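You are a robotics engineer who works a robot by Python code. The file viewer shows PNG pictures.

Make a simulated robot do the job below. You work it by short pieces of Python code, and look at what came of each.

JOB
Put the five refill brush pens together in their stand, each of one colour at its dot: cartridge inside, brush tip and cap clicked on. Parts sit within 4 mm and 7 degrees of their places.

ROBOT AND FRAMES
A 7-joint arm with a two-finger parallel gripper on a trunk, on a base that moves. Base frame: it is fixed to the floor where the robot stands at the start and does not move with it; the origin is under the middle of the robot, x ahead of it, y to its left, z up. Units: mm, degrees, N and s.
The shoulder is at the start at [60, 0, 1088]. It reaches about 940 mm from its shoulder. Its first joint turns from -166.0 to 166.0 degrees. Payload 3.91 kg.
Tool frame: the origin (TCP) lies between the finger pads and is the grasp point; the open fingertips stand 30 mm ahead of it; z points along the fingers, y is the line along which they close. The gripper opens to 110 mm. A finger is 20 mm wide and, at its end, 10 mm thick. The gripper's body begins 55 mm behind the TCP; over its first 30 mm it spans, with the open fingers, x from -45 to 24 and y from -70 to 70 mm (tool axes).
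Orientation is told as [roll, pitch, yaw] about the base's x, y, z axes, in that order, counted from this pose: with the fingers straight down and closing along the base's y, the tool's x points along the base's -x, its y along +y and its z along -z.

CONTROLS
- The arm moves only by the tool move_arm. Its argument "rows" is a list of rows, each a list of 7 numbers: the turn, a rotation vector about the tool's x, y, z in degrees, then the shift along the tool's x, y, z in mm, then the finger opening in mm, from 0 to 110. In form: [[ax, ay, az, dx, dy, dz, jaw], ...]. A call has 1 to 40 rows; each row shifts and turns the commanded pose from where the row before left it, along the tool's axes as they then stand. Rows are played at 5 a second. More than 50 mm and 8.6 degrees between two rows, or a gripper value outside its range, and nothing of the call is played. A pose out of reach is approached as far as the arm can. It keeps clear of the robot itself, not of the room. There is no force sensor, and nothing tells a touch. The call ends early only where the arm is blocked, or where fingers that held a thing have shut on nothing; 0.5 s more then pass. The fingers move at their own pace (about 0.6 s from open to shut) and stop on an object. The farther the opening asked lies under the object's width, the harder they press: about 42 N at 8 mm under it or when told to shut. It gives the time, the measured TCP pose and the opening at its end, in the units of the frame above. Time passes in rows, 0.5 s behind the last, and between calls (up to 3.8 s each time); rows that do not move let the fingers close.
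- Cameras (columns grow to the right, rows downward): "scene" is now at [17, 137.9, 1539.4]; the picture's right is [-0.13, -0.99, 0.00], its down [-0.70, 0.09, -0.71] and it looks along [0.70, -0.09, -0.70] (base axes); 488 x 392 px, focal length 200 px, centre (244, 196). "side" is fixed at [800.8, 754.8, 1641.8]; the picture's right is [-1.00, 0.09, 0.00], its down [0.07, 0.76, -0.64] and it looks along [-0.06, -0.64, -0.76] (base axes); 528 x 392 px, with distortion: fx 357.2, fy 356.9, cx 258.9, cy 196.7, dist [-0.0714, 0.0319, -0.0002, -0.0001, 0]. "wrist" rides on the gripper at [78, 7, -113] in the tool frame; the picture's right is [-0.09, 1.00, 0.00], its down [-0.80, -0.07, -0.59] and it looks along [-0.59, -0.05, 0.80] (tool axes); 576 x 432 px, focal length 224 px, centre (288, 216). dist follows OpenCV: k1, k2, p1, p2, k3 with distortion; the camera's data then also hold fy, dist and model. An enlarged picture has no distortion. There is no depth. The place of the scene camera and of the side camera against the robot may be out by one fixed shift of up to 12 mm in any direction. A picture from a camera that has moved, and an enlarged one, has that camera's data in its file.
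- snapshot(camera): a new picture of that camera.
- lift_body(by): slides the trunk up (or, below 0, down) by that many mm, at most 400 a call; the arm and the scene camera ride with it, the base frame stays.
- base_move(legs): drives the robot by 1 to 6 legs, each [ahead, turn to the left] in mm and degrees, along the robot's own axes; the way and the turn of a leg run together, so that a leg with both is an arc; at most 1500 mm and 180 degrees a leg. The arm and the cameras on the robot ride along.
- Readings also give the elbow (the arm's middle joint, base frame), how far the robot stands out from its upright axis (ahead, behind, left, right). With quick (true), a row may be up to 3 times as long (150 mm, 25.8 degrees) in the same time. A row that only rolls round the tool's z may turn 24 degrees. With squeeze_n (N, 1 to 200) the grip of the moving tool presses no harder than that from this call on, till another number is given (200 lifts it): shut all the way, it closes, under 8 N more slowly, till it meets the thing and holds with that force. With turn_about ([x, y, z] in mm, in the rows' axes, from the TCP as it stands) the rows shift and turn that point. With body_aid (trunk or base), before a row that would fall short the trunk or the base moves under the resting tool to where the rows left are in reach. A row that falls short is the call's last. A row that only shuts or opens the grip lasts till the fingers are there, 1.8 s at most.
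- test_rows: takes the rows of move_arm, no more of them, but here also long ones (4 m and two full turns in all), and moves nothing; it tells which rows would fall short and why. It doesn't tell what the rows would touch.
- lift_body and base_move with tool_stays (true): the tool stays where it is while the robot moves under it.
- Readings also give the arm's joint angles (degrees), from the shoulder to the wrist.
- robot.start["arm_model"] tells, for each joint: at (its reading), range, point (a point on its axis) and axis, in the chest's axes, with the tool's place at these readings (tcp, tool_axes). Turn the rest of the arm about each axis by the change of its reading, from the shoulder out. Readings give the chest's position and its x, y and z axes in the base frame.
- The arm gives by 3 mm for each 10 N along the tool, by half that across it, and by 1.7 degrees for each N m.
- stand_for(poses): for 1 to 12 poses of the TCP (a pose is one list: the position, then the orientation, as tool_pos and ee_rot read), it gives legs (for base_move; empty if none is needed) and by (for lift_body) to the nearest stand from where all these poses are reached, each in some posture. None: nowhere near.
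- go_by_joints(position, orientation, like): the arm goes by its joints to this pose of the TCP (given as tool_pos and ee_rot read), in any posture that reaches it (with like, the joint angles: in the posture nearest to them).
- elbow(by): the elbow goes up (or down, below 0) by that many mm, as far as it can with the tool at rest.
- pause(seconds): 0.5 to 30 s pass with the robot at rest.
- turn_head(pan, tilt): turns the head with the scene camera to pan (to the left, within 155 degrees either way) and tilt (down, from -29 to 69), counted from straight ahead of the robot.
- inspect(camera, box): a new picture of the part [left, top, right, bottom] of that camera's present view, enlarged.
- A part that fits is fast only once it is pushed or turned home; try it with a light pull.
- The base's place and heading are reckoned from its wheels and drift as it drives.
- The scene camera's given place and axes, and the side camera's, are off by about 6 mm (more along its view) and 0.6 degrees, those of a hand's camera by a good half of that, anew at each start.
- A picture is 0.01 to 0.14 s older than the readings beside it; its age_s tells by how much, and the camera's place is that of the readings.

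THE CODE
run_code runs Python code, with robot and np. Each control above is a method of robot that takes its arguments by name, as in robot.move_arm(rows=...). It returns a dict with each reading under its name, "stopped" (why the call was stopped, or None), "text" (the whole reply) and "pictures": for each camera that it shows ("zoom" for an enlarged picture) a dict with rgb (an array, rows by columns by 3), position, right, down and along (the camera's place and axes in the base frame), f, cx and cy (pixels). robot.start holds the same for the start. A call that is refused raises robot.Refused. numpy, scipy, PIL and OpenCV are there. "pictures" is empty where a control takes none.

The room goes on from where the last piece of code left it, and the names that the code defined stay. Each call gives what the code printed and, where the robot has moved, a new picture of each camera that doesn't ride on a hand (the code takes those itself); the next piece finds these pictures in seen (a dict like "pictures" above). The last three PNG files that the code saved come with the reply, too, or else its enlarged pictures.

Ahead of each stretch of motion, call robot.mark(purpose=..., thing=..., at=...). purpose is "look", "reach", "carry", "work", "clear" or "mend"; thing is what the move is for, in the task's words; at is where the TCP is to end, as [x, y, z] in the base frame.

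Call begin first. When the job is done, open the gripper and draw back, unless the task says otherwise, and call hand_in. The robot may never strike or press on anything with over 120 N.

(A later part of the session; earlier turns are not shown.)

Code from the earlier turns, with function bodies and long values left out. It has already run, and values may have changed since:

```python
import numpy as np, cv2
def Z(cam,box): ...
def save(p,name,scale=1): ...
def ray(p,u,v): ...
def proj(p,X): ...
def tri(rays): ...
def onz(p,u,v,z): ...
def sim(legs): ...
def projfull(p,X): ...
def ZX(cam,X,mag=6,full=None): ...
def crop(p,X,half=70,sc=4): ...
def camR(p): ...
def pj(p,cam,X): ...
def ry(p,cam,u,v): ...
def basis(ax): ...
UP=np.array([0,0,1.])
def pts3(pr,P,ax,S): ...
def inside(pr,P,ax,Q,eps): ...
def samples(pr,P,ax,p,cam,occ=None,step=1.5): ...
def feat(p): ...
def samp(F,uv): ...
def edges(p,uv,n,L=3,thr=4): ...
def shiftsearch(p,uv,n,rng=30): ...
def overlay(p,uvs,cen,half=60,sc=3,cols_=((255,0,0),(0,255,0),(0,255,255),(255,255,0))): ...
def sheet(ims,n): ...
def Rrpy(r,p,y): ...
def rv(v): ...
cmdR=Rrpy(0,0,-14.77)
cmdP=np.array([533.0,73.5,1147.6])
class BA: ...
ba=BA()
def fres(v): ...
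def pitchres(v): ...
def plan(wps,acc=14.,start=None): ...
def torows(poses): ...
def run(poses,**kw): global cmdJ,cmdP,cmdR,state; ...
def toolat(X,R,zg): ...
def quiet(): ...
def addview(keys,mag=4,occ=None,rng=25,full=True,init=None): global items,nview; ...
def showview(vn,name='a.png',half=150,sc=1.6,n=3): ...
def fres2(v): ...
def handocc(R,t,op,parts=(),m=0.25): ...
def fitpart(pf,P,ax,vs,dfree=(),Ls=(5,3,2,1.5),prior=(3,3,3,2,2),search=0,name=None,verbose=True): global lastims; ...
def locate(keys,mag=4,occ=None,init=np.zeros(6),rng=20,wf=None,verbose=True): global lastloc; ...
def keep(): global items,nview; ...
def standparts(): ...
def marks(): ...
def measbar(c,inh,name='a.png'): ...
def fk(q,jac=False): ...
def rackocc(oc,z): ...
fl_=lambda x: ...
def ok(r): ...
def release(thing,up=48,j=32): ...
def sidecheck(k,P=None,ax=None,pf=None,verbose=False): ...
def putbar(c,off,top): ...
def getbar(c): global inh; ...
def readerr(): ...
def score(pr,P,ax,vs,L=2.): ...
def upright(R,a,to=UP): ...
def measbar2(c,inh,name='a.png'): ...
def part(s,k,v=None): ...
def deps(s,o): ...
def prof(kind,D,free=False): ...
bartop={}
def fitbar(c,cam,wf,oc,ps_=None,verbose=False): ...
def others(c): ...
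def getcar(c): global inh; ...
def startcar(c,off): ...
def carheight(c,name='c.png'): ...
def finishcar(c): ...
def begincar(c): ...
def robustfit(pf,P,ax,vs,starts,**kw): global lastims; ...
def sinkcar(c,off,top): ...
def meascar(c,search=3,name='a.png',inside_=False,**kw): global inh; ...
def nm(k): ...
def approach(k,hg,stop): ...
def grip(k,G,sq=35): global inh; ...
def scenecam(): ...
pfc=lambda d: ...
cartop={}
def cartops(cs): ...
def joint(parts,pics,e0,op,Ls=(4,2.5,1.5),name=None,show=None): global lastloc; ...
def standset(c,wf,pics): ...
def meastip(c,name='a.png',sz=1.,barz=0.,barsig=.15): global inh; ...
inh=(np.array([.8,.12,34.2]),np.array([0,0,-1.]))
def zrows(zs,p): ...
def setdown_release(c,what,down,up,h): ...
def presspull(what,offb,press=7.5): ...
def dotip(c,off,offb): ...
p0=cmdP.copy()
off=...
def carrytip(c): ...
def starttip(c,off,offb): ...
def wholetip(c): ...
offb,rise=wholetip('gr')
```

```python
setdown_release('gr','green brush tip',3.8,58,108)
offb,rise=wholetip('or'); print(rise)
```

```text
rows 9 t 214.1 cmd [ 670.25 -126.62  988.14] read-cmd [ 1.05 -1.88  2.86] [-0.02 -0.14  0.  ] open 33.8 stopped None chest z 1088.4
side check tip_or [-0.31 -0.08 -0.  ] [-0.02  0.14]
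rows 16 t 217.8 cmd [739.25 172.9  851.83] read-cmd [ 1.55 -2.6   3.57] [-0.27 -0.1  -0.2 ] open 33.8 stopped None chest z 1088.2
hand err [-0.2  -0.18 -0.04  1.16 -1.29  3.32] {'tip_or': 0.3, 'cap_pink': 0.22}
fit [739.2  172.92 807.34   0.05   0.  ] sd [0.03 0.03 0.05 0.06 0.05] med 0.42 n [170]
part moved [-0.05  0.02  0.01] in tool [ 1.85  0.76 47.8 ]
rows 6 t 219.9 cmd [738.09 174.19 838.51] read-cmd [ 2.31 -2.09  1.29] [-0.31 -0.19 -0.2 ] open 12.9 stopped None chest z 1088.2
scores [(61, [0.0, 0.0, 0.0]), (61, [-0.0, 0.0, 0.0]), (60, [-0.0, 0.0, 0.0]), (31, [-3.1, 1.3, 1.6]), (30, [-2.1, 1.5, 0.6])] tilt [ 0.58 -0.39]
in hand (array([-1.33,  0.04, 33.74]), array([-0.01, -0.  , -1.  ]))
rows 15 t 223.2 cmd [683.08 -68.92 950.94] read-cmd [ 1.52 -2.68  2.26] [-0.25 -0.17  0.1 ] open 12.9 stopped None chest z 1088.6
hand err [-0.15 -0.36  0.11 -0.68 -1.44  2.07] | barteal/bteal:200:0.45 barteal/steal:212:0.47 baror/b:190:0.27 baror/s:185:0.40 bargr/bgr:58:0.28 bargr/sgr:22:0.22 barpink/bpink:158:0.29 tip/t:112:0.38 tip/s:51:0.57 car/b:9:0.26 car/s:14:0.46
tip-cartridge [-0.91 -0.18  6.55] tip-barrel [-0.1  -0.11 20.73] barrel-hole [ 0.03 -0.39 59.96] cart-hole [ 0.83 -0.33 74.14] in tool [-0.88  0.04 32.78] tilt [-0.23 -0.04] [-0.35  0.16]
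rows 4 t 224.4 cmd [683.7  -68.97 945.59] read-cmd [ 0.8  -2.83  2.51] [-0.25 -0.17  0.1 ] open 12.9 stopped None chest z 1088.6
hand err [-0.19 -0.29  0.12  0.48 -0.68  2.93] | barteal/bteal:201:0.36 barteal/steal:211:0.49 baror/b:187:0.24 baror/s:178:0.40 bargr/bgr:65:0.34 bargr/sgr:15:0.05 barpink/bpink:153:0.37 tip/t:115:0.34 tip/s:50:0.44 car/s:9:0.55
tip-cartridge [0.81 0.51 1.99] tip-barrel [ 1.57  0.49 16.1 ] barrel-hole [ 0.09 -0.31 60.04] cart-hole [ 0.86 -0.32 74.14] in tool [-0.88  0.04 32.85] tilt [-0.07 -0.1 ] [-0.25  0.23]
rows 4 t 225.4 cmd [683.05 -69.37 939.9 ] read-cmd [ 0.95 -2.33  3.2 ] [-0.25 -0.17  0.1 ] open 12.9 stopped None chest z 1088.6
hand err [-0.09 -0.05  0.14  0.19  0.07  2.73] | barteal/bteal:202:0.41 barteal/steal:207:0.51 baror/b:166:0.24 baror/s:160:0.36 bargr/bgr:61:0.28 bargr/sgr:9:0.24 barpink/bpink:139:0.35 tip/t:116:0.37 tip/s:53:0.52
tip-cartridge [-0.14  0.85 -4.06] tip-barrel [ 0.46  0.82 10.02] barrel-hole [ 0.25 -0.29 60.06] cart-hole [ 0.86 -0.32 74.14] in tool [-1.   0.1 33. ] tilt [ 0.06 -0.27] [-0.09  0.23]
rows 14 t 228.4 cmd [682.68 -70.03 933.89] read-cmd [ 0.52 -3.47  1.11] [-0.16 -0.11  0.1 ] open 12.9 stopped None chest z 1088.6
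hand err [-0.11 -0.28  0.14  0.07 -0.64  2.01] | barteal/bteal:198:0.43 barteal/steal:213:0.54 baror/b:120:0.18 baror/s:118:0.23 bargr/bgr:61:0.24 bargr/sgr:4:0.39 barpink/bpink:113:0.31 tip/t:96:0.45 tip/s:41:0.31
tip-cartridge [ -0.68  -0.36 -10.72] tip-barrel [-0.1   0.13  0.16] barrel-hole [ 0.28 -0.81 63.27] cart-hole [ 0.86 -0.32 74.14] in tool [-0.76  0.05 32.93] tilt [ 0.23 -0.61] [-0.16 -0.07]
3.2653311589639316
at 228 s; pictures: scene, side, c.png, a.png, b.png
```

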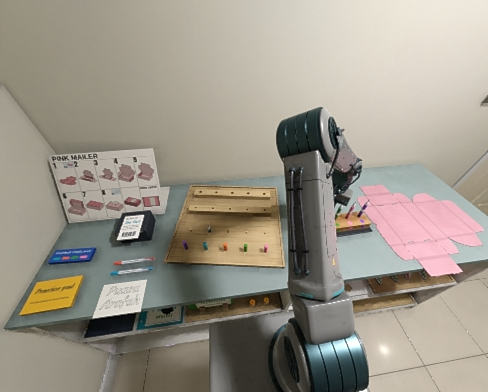

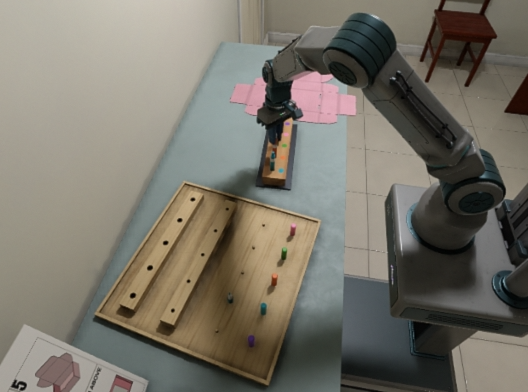

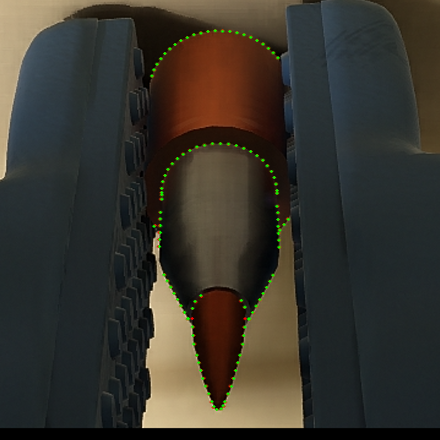

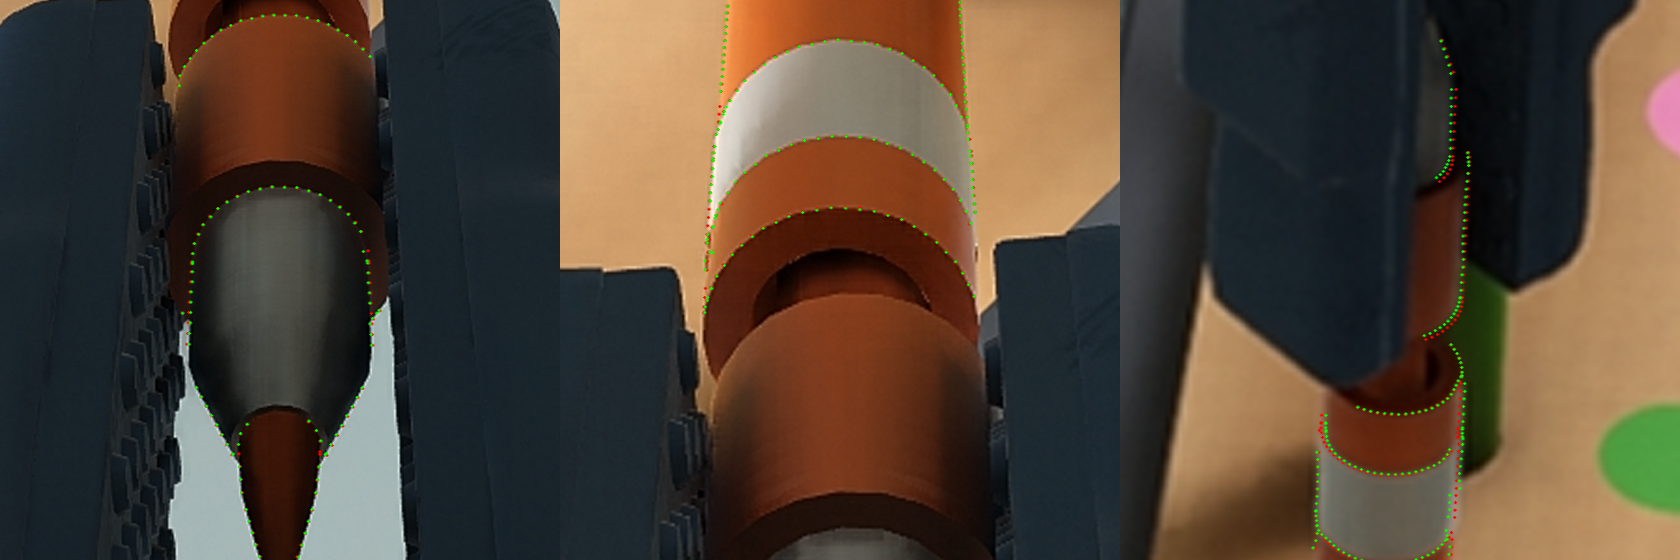

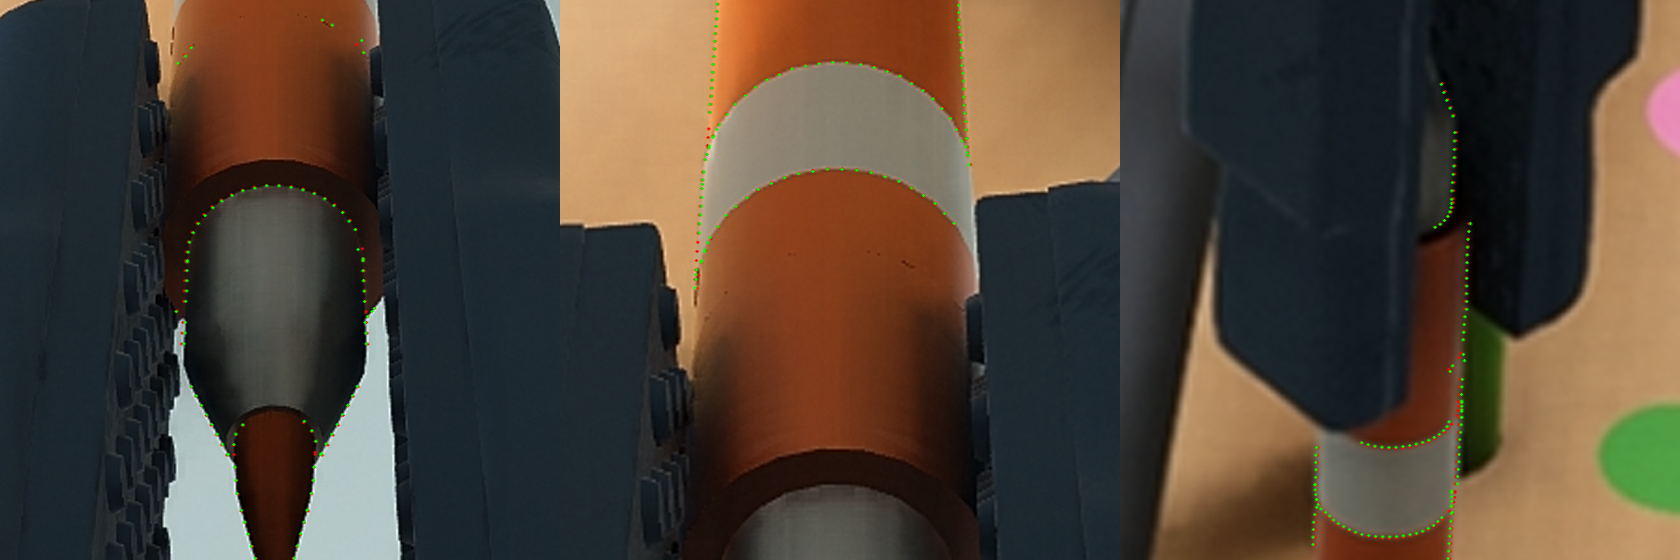

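```python
setdown_release('or','orange brush tip',4.2,59,108)
offb,rise=wholetip('teal'); print(rise)
save(ZX('side',ba.part('tip_pink')[0],12),'c.png')
```

```text
rows 9 t 230.8 cmd [682.68 -70.03 988.69] read-cmd [ 2.12 -2.97  3.81] [-0.25 -0.17  0.1 ] open 34.0 stopped None chest z 1088.0
side check tip_teal [-0.2  -0.06  0.  ] [ 0.   -0.12]
rows 19 t 235.0 cmd [838.83 390.92 851.83] read-cmd [ 0.67 -3.62  3.77] [ 0.1  -0.02  0.1 ] open 34.0 stopped None chest z 1086.1
hand err [ 0.04  0.02  0.16  0.21 -2.07  3.58] {'tip_teal': 0.21, 'cap_teal': 0.24, 'cap_pur': 0.33}
fit [838.8  390.95 807.34   0.03  -0.05] sd [0.04 0.02 0.05 0.06 0.04] med 0.35 n [176]
part moved [-0.03  0.03  0.01] in tool [ 0.58  2.   48.07]
rows 6 t 237.2 cmd [838.63 393.   838.25] read-cmd [ 0.77 -3.1   2.85] [0.  0.  0.1] open 12.5 stopped None chest z 1086.1
scores [(59, [0.0, 0.0, 0.0]), (59, [-0.0, 0.0, 0.0]), (59, [-0.0, 0.0, 0.0]), (59, [-0.0, 0.0, 0.0]), (59, [-0.0, 0.0, 0.0])] tilt [ 0.45 -0.16]
in hand (array([ 0.49,  0.05, 34.13]), array([-0.01, -0.  , -1.  ]))
rows 19 t 241.4 cmd [695.81 -12.87 951.32] read-cmd [-0.31 -3.43  2.48] [ 0.11  0.2  -0.1 ] open 12.5 stopped None chest z 1086.9
hand err [-0.04 -0.02 -0.16 -0.26 -1.15  3.05] | barteal/b:191:0.25 barteal/s:201:0.36 baror/bor:55:0.28 baror/sor:19:0.16 bargr/bgr:156:0.60 tip/t:112:0.25 tip/s:58:0.21 car/b:10:0.09 car/s:16:0.22
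tip-cartridge [-0.86  0.18  6.85] tip-barrel [-0.58  0.88 21.27] barrel-hole [ 0.19 -0.35 59.73] cart-hole [ 0.47  0.35 74.14] in tool [ 0.61  0.03 33.82] tilt [ 0.14 -0.21] [-0.2   0.19]
rows 4 t 242.5 cmd [696.5  -13.18 945.67] read-cmd [ 0.2  -2.72  2.33] [ 0.02  0.14 -0.2 ] open 12.5 stopped None chest z 1086.9
hand err [-0.01  0.09 -0.2   0.4  -1.34  1.79] | barteal/b:183:0.21 barteal/s:184:0.37 baror/bor:59:0.24 baror/sor:11:0.11 bargr/bgr:152:0.60 tip/t:112:0.22 tip/s:62:0.33 car/s:6:0.28
tip-cartridge [ 0.52 -0.32 -0.07] tip-barrel [ 0.61  0.42 14.36] barrel-hole [ 0.29 -0.37 59.72] cart-hole [ 0.39  0.37 74.14] in tool [ 0.61  0.04 33.84] tilt [ 0.25 -0.27] [-0.1   0.18]
rows 3 t 243.4 cmd [696.08 -12.92 941.37] read-cmd [ 0.82 -3.18  1.43] [-0.03  0.22 -0.1 ] open 12.5 stopped None chest z 1086.9
hand err [ 0.07  0.1  -0.18  0.85 -1.56  1.76] | barteal/b:176:0.27 barteal/s:176:0.43 baror/bor:60:0.25 baror/sor:7:0.27 bargr/bgr:142:0.56 tip/t:110:0.30 tip/s:60:0.57
tip-cartridge [ 0.55 -0.22 -4.35] tip-barrel [ 0.56  0.63 10.11] barrel-hole [ 0.37 -0.48 59.69] cart-hole [ 0.39  0.37 74.14] in tool [ 0.62  0.04 33.78] tilt [ 0.23 -0.33] [-0.04  0.04]
rows 14 t 246.5 cmd [695.63 -13.42 935.26] read-cmd [ 0.67 -4.68  2.14] [-0.03  0.22 -0.1 ] open 12.5 stopped None chest z 1086.8
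hand err [-0.09 -0.01 -0.19  0.23 -1.93  1.96] | barteal/b:126:0.38 barteal/s:133:0.44 baror/bor:56:0.23 bargr/bgr:126:0.57 tip/t:94:0.31 tip/s:46:0.41
tip-cartridge [ -0.5   -1.16 -10.57] tip-barrel [-0.27  0.4   0.75] barrel-hole [ 0.15 -1.19 62.82] cart-hole [ 0.39  0.37 74.14] in tool [ 0.67  0.02 34.1 ] tilt [ 0.57 -0.76] [ 0.12 -0.21]
2.8231956887103706
at 247 s; pictures: scene, side, a.png, b.png, c.png
```

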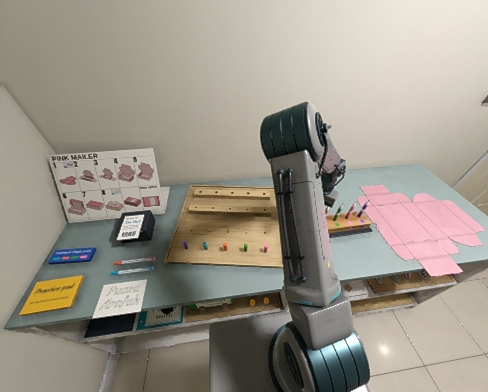

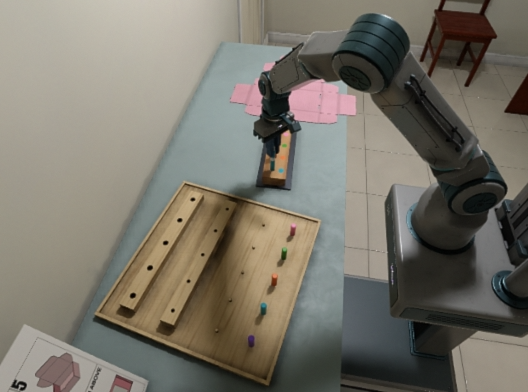

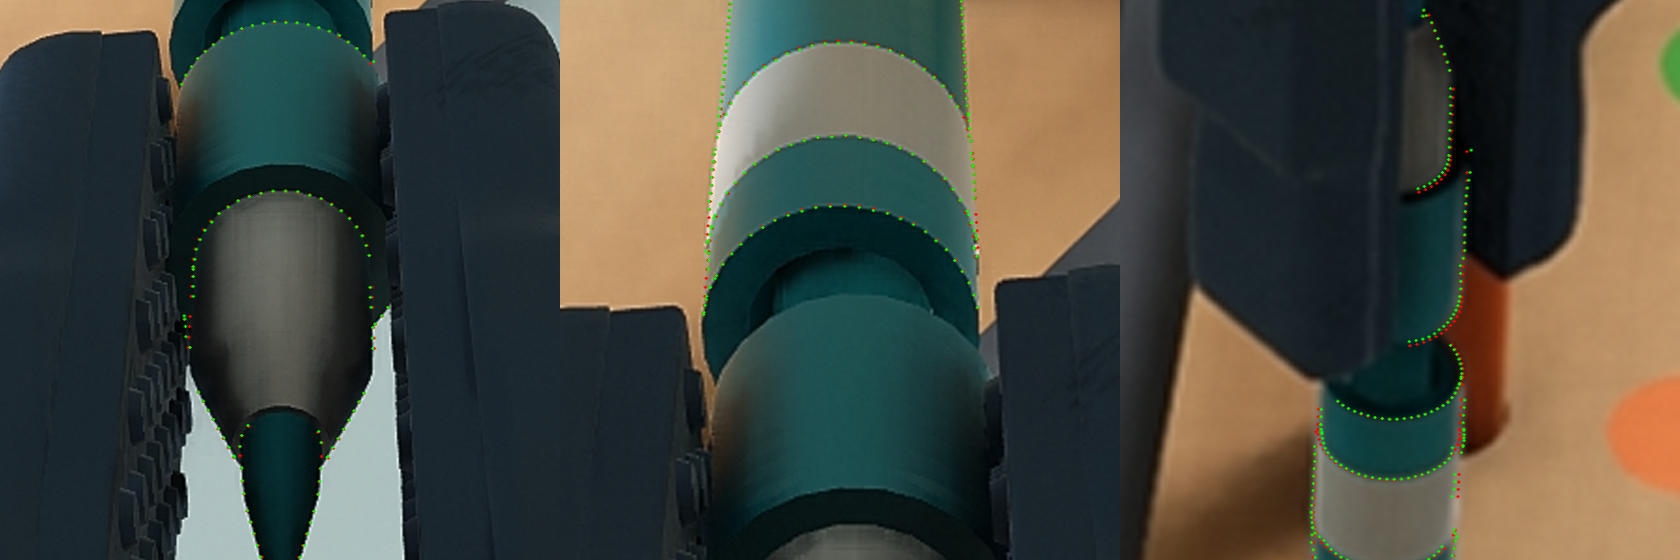

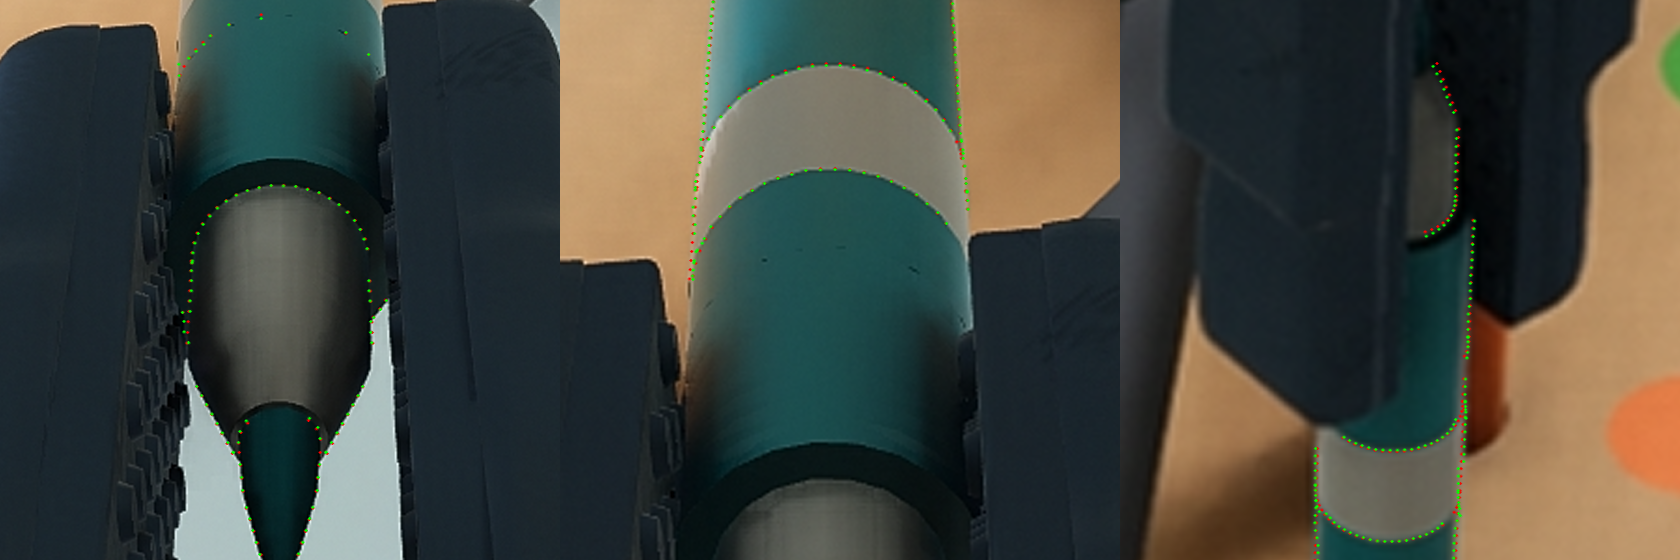

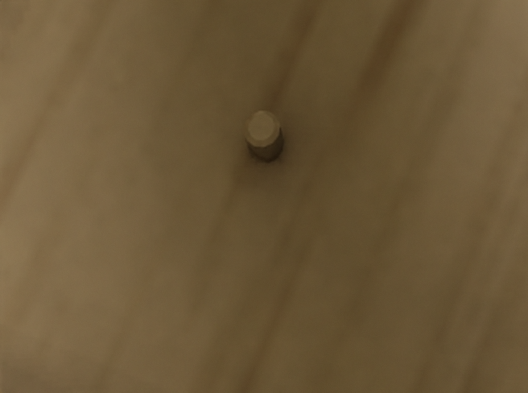

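```python
tippos={}
def meascap(c,name='a.png',sz=.3,barz=0.,barsig=.15):
    global inh
    d=ba.dims(); e=readerr(); H_,_=ba.part('hole_'+c)
    Rt,tt,cam,wf=locate(marks(),mag=5,rng=30,init=e,occ=handocc(cmdR,cmdP+e[3:],13,standparts()),verbose=False)
    Pn=tt+Rt@inh[0]; pics=dict(s=ZX('side',H_+[0,0,85],6),t=ZX('wrist',Pn+[0,0,15],6,wf))
    parts=standset(c,wf,pics)
    for q in parts:
        if q['n']=='bar'+c: q['P'][2]+=barz; q['sig'][2]=barsig
    parts.append(dict(n='cap',pr=prof('cap',d),P=inh[0],ax=inh[1],sig=[.7,.3,sz,.7,.5],hand=True,pics=['t','s'],skip=('tip',)))
    T0=np.r_[tippos.get(c,bartop[c])[0][:2],H_[2]+60+barz]
    parts.append(dict(n='tip',pr=[(d['tR'],0,0)]+prof('tip',d)[1:],P=T0,ax=UP,sig=[.7,.7,barsig,.4,.4],pics=['b','s'],skip=('bar'+c,)))
    (Rt,tt),ps_=joint(parts,pics,lastloc[2],13.6,name=name,show=[('t',Pn+[0,0,15],150),('b',H_+[0,0,68],110),('s',H_+[0,0,85],60)])
    Ph,axh=ps_['cap']; inh=(Rt.T@(Ph-tt),Rt.T@axh); bartop[c]=ps_['bar'+c]; tippos[c]=ps_['tip']; Q=bartop[c][0]
    seat=tippos[c][0]+tippos[c][1]*d['tH']
    print('cap-seat',Ph-seat,'cap-barrel',Ph-Q,'barrel-hole',Q-H_,'seat-hole',seat-H_,'in tool',inh[0],'tilt',np.degrees(axh[:2]),np.degrees(bartop[c][1][:2]))
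    return Ph-seat,Ph-Q
def carrycap(c):
    Rs=Rrpy(0,0,-55); T=bartop[c][0]+[0,0,47.7-4]-Rs@inh[0]-[.3,-.9,0]; G=cmdP.copy()
    robot.mark(purpose='carry',thing=nm('cap_'+c),at=fl_(T-[0,0,25.6]))
    B=G.copy(); B[2]=T[2]+30
    r=run(plan([dict(p=G+[0,0,20],v=14),dict(p=B,b=45),dict(p=T+[0,0,38],R=Rs,b=16),dict(p=T+[0,0,7],v=20),dict(p=T,v=3.5)])); ok(r)
setdown_release('teal','teal brush tip',3.8,58,108)
G,p=approach('cap_pur',18,8); save(p,'b.png'); grip('cap_pur',G); carrycap('pur')
off,offb=meascap('pur')
```

```text
rows 9 t 249.0 cmd [695.63 -13.42 989.46] read-cmd [ 2.47 -3.98  4.34] [-0.03  0.22 -0.1 ] open 33.6 stopped None chest z 1087.3
side check cap_pur [ 0.01  0.14 -0.  ] [-0.08 -0.26]
rows 20 t 253.3 cmd [794.85 498.88 863.33] read-cmd [ 1.25 -4.18  2.07] [ 0.09 -0.11  0.  ] open 33.6 stopped None chest z 1087.0
hand err [ 0.09 -0.11 -0.04  0.81 -2.39  2.06] {'cap_pur': 0.41, 'cap_teal': 0.13, 'cap_or': 0.11}
fit [794.82 498.88 807.36   0.05  -0.02] sd [0.04 0.02 0.05 0.06 0.05] med 0.5 n [147]
part moved [-0.03  0.    0.03] in tool [ 1.15  2.21 58.03]
rows 5 t 255.3 cmd [794.03 501.27 853.27] read-cmd [ 1.87 -1.27  1.53] [ 0.08 -0.21 -0.1 ] open 13.2 stopped None chest z 1087.0
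scores [(28, [0.0, 0.0, 0.0]), (28, [-0.0, 0.0, 0.0]), (28, [-0.0, 0.0, 0.1]), (28, [0.0, -0.0, -0.0]), (28, [-0.0, 0.0, 0.1])] tilt [-0.    0.84]
in hand (array([-0.29, -0.23, 48.1 ]), array([ 0.  ,  0.01, -1.  ]))
rows 27 t 261.0 cmd [ 646.44 -239.26  991.35] read-cmd [ 0.86 -2.24  1.55] [ 0.03 -0.22  0.2 ] open 13.1 stopped None chest z 1087.2
hand err [ 0.04 -0.4   0.06  0.43 -0.92  2.01] | bargr/bgr:148:0.29 bargr/sgr:73:0.39 barpink/bpink:144:0.32 barpink/spink:63:0.40 barpur/b:128:0.33 barpur/s:60:0.14 cap/t:55:0.16 cap/s:77:0.46 tip/b:94:0.32 tip/s:117:0.31
cap-seat [ 0.98  0.7  29.21] cap-barrel [ 0.96  0.61 47.27] barrel-hole [-0.06 -0.28 60.01] seat-hole [-0.08 -0.37 78.07] in tool [ 0.36 -0.11 46.54] tilt [-0.35  0.59] [-0.2   0.11]
at 261 s; pictures: scene, side, b.png, c.png, a.png
```

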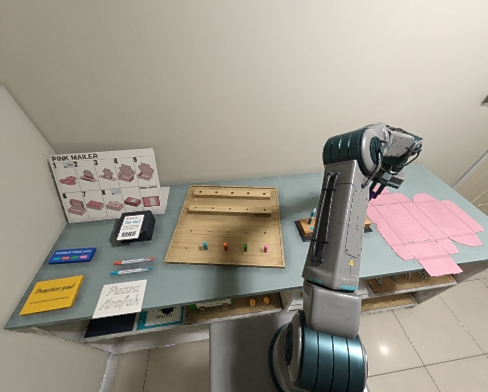

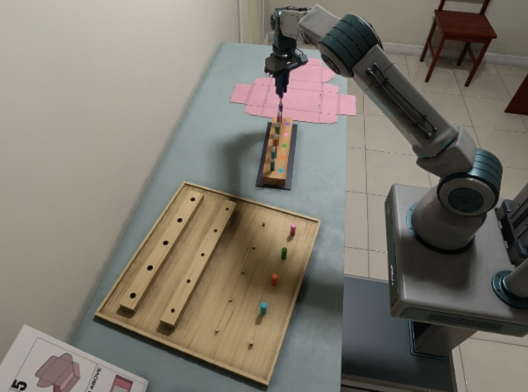

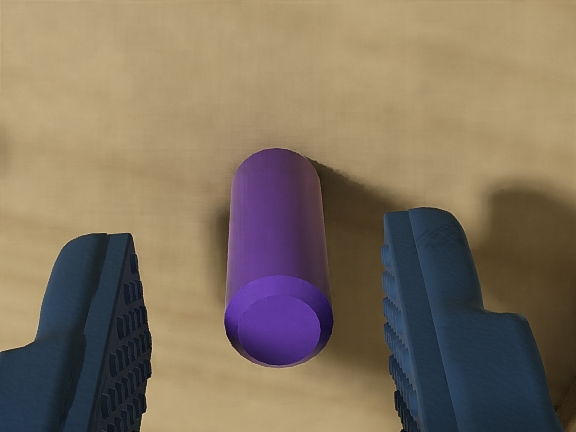

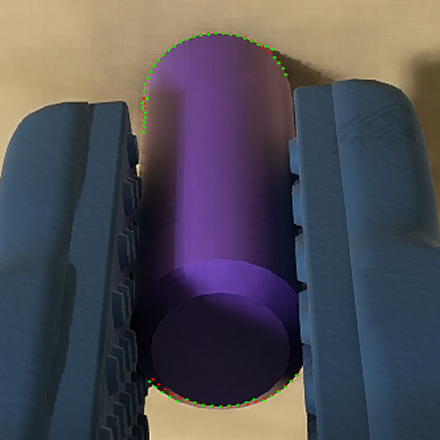

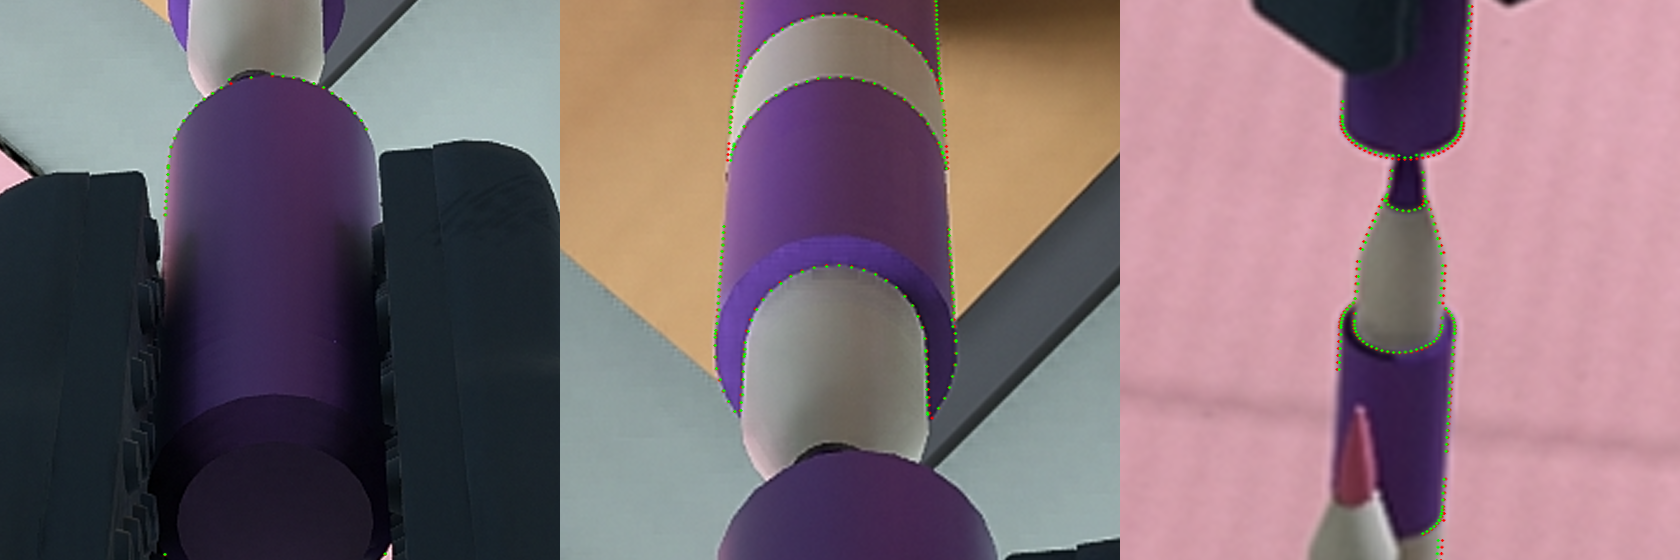

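```python
def startcap(c,off):
    assert np.hypot(*off[:2])<3.8 and 18<off[2]<36
    e=lastloc[2]; corr=-(off[:2]-0.3*(e[3:5]-[.3,-.8])); p0=cmdP.copy()
    ok(run(plan([dict(p=p0+np.r_[corr,-(off[2]-17)],v=4),dict(p=p0+np.r_[corr,-(off[2]-12.5)],v=3)]))); off,offb=meascap(c,sz=.1)
    p1=cmdP+np.r_[-.75*off[:2],-max(.3,off[2]-10.5)]
    ok(run(plan([dict(p=p1,v=1.5),dict(p=p1+[0,0,-4.5],v=2.2)])))
    return meascap(c,sz=.1)
off,offb=startcap('pur',off)
```

```text
rows 5 t 262.3 cmd [ 645.5  -239.99  974.64] read-cmd [ 2.4  -3.81  1.56] [ 0.03 -0.22  0.2 ] open 13.1 stopped None chest z 1087.2
hand err [-0.05 -0.29  0.03  0.76 -1.35  2.75] | bargr/bgr:151:0.22 bargr/sgr:72:0.31 barpink/bpink:145:0.32 barpink/spink:63:0.47 barpur/b:131:0.33 barpur/s:63:0.19 cap/t:58:0.19 cap/s:77:0.39 tip/b:68:0.24 tip/s:77:0.18
cap-seat [ 0.23 -0.74 13.16] cap-barrel [ 0.2  -0.72 31.38] barrel-hole [ 0.   -0.13 60.02] seat-hole [-0.03 -0.1  78.24] in tool [ 0.41 -0.08 46.45] tilt [-0.32  0.67] [-0.12  0.21]
rows 4 t 263.4 cmd [ 645.33 -239.43  967.48] read-cmd [ 1.77 -2.97  2.22] [ 0.03 -0.22  0.2 ] open 13.1 stopped None chest z 1087.2
hand err [ 0.01 -0.17  0.06  1.11 -1.01  1.78] | bargr/bgr:152:0.22 bargr/sgr:73:0.27 barpink/bpink:144:0.32 barpink/spink:63:0.63 barpur/b:128:0.26 barpur/s:61:0.32 cap/t:44:0.15 cap/s:80:0.82 tip/b:26:0.17 tip/s:54:0.12
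cap-seat [0.22 0.11 5.14] cap-barrel [ 0.12  0.3  23.33] barrel-hole [ 0.12 -0.13 60.03] seat-hole [ 0.02  0.07 78.22] in tool [ 0.49 -0.06 46.35] tilt [-0.18  0.59] [-0.05  0.17]
at 263 s; pictures: scene, side, a.png
```

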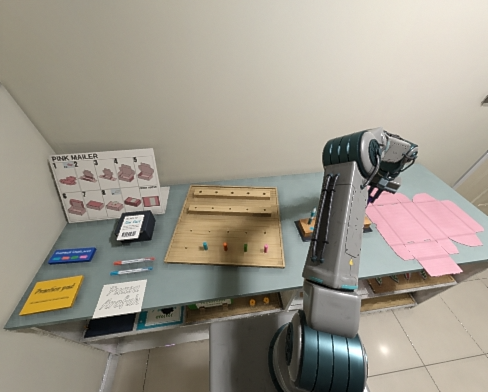

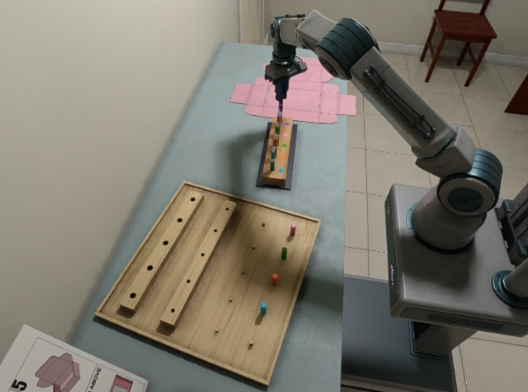

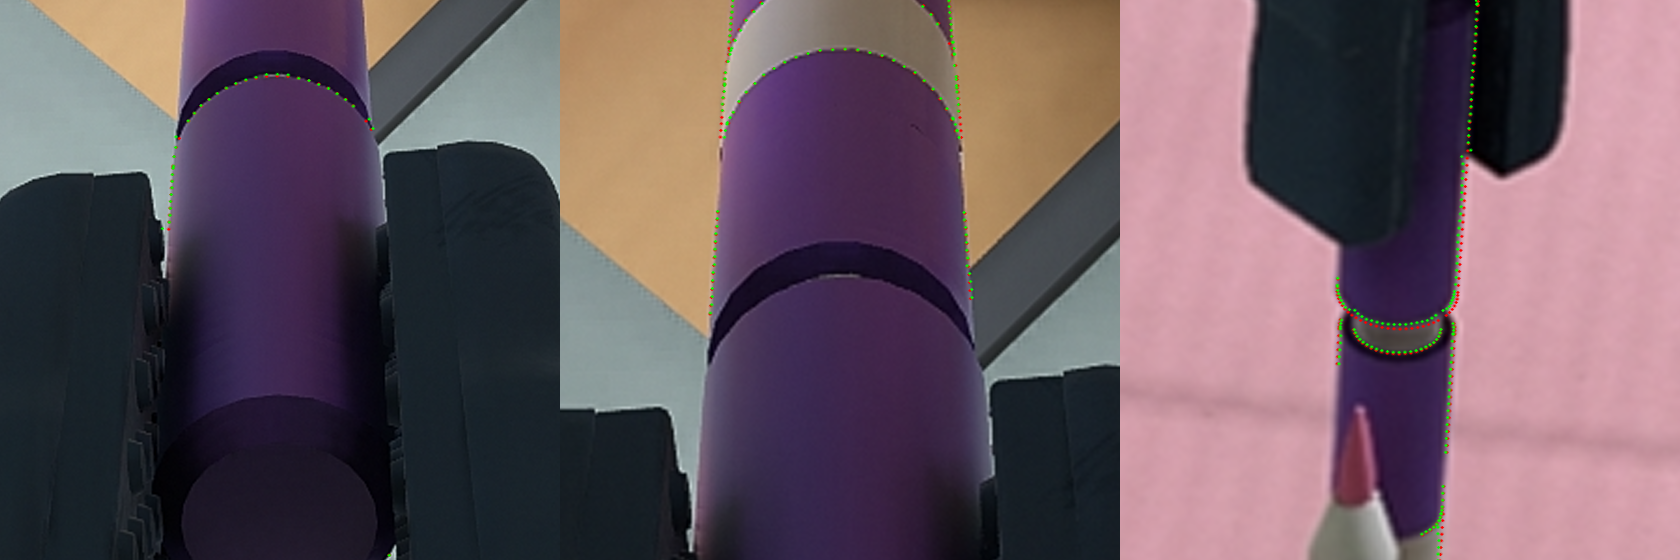

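```python
def presspull(what,offb,press=8.):
    p0=cmdP.copy(); zc=p0[2]-offb[2]; p1=np.r_[p0[:2]-.8*offb[:2],zc+min(4,offb[2]*.5)]; pc=np.r_[p1[:2],zc]
    robot.mark(purpose='work',thing=what,at=fl_(pc))
    ps=plan([dict(p=p1,v=3),dict(p=pc-[0,0,press],v=2.5)]); ps+=zrows(zc+np.array([-press,-press,-4.5,-1.5,1.5,3.2,4]),pc)
    ok(run(ps))
presspull('purple cap',off)
off,offb=meascap('pur',barz=3.3,barsig=2)
```

```text
rows 13 t 266.3 cmd [ 645.15 -239.52  966.34] read-cmd [ 0.45 -2.08  1.26] [ 0.01 -0.36  0.2 ] open 13.1 stopped None chest z 1087.2
hand err [-0.24 -0.21  0.01 -0.04 -0.44  2.02] | bargr/bgr:152:0.23 bargr/sgr:72:0.36 barpink/bpink:147:0.28 barpink/spink:63:0.56 barpur/b:128:0.26 barpur/s:64:0.29 cap/t:33:0.18 cap/s:54:0.44 tip/b:17:0.15 tip/s:21:0.10
cap-seat [-0.07  0.23  1.05] cap-barrel [-0.25  0.54 19.2 ] barrel-hole [-0.75 -0.08 63.27] seat-hole [-0.93  0.23 81.43] in tool [ 0.46 -0.02 46.34] tilt [-0.35  0.79] [-0.27  0.2 ]
at 266 s; pictures: scene, side, a.png
```

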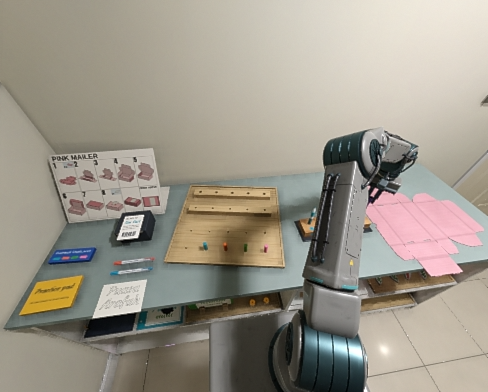

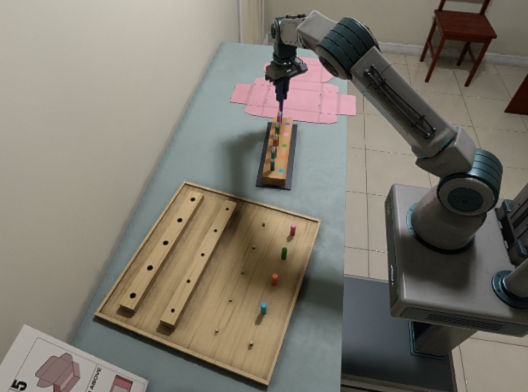

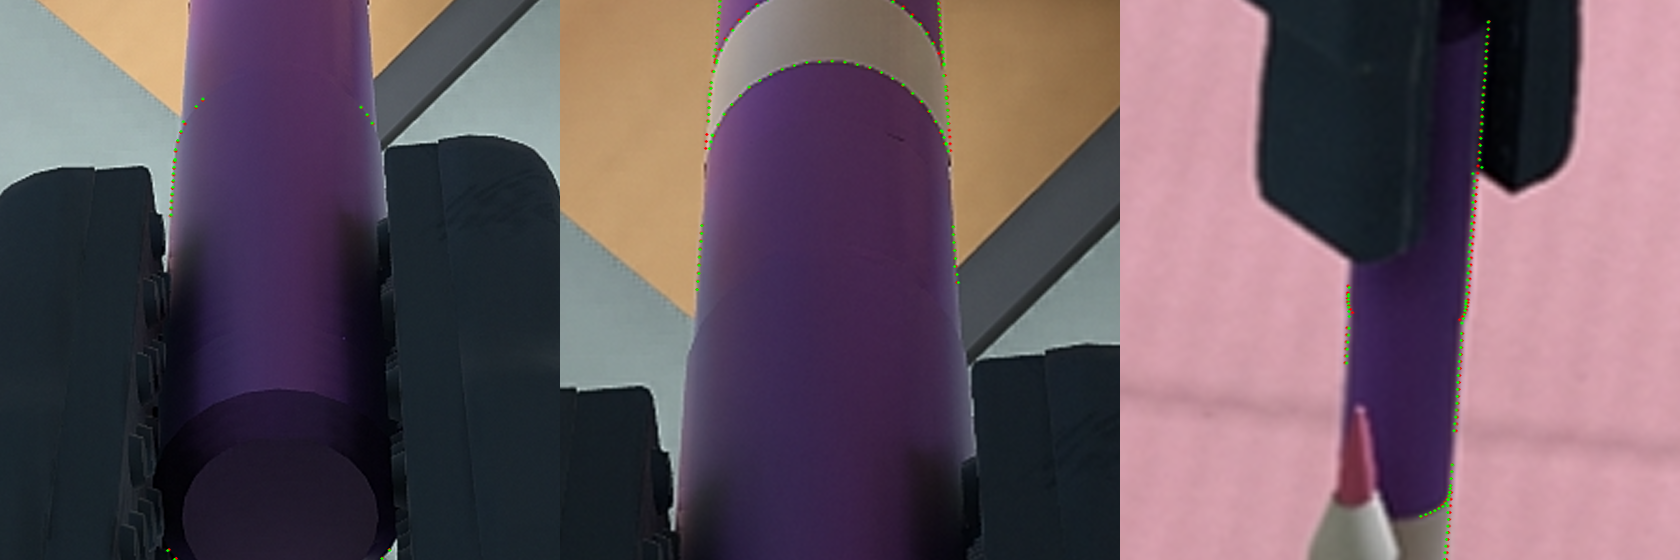

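```python
def penheight(c,name='c.png'):
    d=ba.dims(); e=readerr(); H_,_=ba.part('hole_'+c)
    Rt,tt,cam,wf=locate(marks(),mag=5,rng=30,init=e,occ=handocc(cmdR,cmdP+e[3:],33,standparts()),verbose=False)
    pics=dict(s=ZX('side',H_+[0,0,85],6),t=ZX('wrist',H_+[0,0,105],6,wf)); parts=standset(c,wf,pics)
    for q in parts:
        if q['n']=='bar'+c: q['sig'][2]=1.5
    parts.append(dict(n='cap',pr=[(d['kR'],3,0)]+prof('cap',d)[1:],P=np.r_[bartop[c][0][:2],H_[2]+78.3],ax=UP,sig=[1.5,1.5,2,.4,.4],pics=['t','s']))
    _,ps_=joint(parts,pics,lastloc[2],33,name=name,show=[('t',H_+[0,0,105],120),('s',H_+[0,0,85],70)])
    bartop[c]=ps_['bar'+c]; print(c,'barrel',ps_['bar'+c][0]-H_,'cap bottom',ps_['cap'][0]-H_)
def wholecap(c):
    G,p=approach('cap_'+c,18,8); grip('cap_'+c,G); carrycap(c)
    off,offb=meascap(c,sz=.2); off,offb=startcap(c,off); assert off[2]<8
    presspull(nm('cap_'+c),off)
    off,offb=meascap(c,name='b.png',barz=3.3,barsig=2)
    return off,bartop[c][0][2]-ba.v['zhole'][0]-60
setdown_release('pur','purple cap',4.2,42,122); penheight('pur','d.png')
off,rise=wholecap('pink'); print(rise)
```

```text
rows 8 t 268.6 cmd [ 645.15 -239.52 1004.14] read-cmd [ 2.45 -3.48  1.26] [ 0.09 -0.3   0.2 ] open 33.8 stopped None chest z 1088.3
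hand err [-0.11 -0.31  0.04  1.91 -1.17  0.77] | bargr/bgr:147:0.19 bargr/sgr:73:0.40 barpink/bpink:145:0.28 barpink/spink:63:0.48 barpur/b:152:0.30 barpur/s:65:0.18 cap/t:112:0.15 cap/s:109:0.13
pur barrel [-0.35  0.01 60.19] cap bottom [-0.41  0.34 78.41]
side check cap_pink [-0.12  0.25 -0.  ] [-0.2  -0.23]
rows 19 t 272.7 cmd [661.96 208.16 863.33] read-cmd [ 2.04 -2.66  2.37] [ 0.18 -0.08  0.  ] open 33.8 stopped None chest z 1088.1
hand err [-0.07 -0.13  0.06  1.33 -1.21  2.35] {'cap_pink': 0.47, 'cap_gr': 0.44, 'cap_or': 0.4}
fit [661.96 208.15 807.35  -0.     0.02] sd [0.04 0.03 0.05 0.06 0.05] med 0.6 n [142]
part moved [-0.   -0.01  0.02] in tool [ 1.86  0.53 58.32]
rows 5 t 274.9 cmd [660.64 209.37 852.98] read-cmd [ 0.86 -2.67  2.52] [ 0.14 -0.18  0.  ] open 13.6 stopped None chest z 1088.1
scores [(31, [0.0, 0.0, 0.0]), (31, [0.0, -0.0, -0.0]), (31, [0.0, -0.0, -0.1]), (31, [0.0, -0.0, -0.1]), (31, [0.0, -0.0, -0.1])] tilt [-0.44 -0.35]
in hand (array([-0.09,  0.02, 47.59]), array([ 0.  , -0.01, -1.  ]))
rows 19 t 279.1 cmd [ 658.21 -183.1   990.84] read-cmd [ 1.09 -5.1   1.66] [ 0.06 -0.08  0.  ] open 13.6 stopped None chest z 1087.9
hand err [-0.01 -0.28 -0.11 -0.64 -2.06  1.92] | baror/bor:150:0.25 baror/sor:72:0.53 bargr/bgr:144:0.33 bargr/sgr:71:0.35 barpink/b:129:0.30 barpink/s:61:0.64 barpur/bpur:100:0.27 barpur/spur:68:0.19 cap/t:51:0.27 cap/s:86:0.31 tip/b:96:0.24 tip/s:117:0.55
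cap-seat [-0.69 -1.63 27.65] cap-barrel [-0.59 -1.73 45.72] barrel-hole [-0.    0.33 60.09] seat-hole [ 0.1   0.23 78.16] in tool [ 0.03  0.01 47.4 ] tilt [-0.14 -0.22] [-0.57  0.41]
rows 5 t 280.5 cmd [ 658.62 -181.85  975.69] read-cmd [ 0.98 -3.85  3.41] [ 0.06 -0.08  0.  ] open 13.6 stopped None chest z 1087.9
hand err [ 0.   -0.27 -0.1  -0.67 -1.41  2.03] | baror/bor:152:0.21 baror/sor:71:0.52 bargr/bgr:144:0.28 bargr/sgr:70:0.35 barpink/b:130:0.27 barpink/s:61:0.65 barpur/bpur:76:0.24 barpur/spur:63:0.14 cap/t:51:0.23 cap/s:83:0.40 tip/b:59:0.21 tip/s:79:0.54
cap-seat [-0.34  0.23 12.67] cap-barrel [-0.23  0.17 30.75] barrel-hole [ 0.01  0.34 60.1 ] seat-hole [ 0.12  0.28 78.19] in tool [ 0.03  0.01 47.32] tilt [-0.15 -0.16] [-0.54  0.47]
rows 4 t 281.6 cmd [ 658.88 -182.02  969.03] read-cmd [ 1.02 -5.28  2.37] [ 0.06 -0.08  0.  ] open 13.6 stopped None chest z 1087.9
hand err [ 0.11 -0.37 -0.1   0.18 -2.98  2.57] | baror/bor:150:0.27 baror/sor:71:0.47 bargr/bgr:145:0.38 bargr/sgr:70:0.33 barpink/b:129:0.30 barpink/s:59:0.80 barpur/bpur:79:0.23 barpur/spur:66:0.17 cap/t:58:0.47 cap/s:78:0.41 tip/b:37:0.17 tip/s:65:0.28
cap-seat [ 0.37 -0.7   6.74] cap-barrel [ 0.47 -0.62 24.84] barrel-hole [ 0.43 -0.47 60.07] seat-hole [ 0.53 -0.39 78.17] in tool [ 0.11 -0.02 47.14] tilt [-0.58  0.14] [-0.23  0.02]
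rows 13 t 284.4 cmd [ 658.58 -181.46  966.28] read-cmd [ 1.12 -3.84  1.72] [-0.06  0.08 -0.2 ] open 13.6 stopped None chest z 1087.8
hand err [-0.02 -0.08 -0.1   1.   -2.13  1.09] | baror/bor:151:0.28 baror/sor:71:0.52 bargr/bgr:144:0.30 bargr/sgr:70:0.38 barpink/b:133:0.25 barpink/s:55:0.62 barpur/bpur:72:0.27 barpur/spur:60:0.18 cap/t:42:0.50 cap/s:53:0.23 tip/b:14:0.18 tip/s:19:0.34
cap-seat [ 0.01  0.03 -0.98] cap-barrel [ 0.2   0.01 17.05] barrel-hole [ 0.88  0.58 63.37] seat-hole [ 1.07  0.56 81.41] in tool [ 0.48  0.11 47.4 ] tilt [-0.07 -0.62] [0.13 0.58]
3.374481215852029
at 284 s; pictures: scene, side, c.png, a.png, b.png
```

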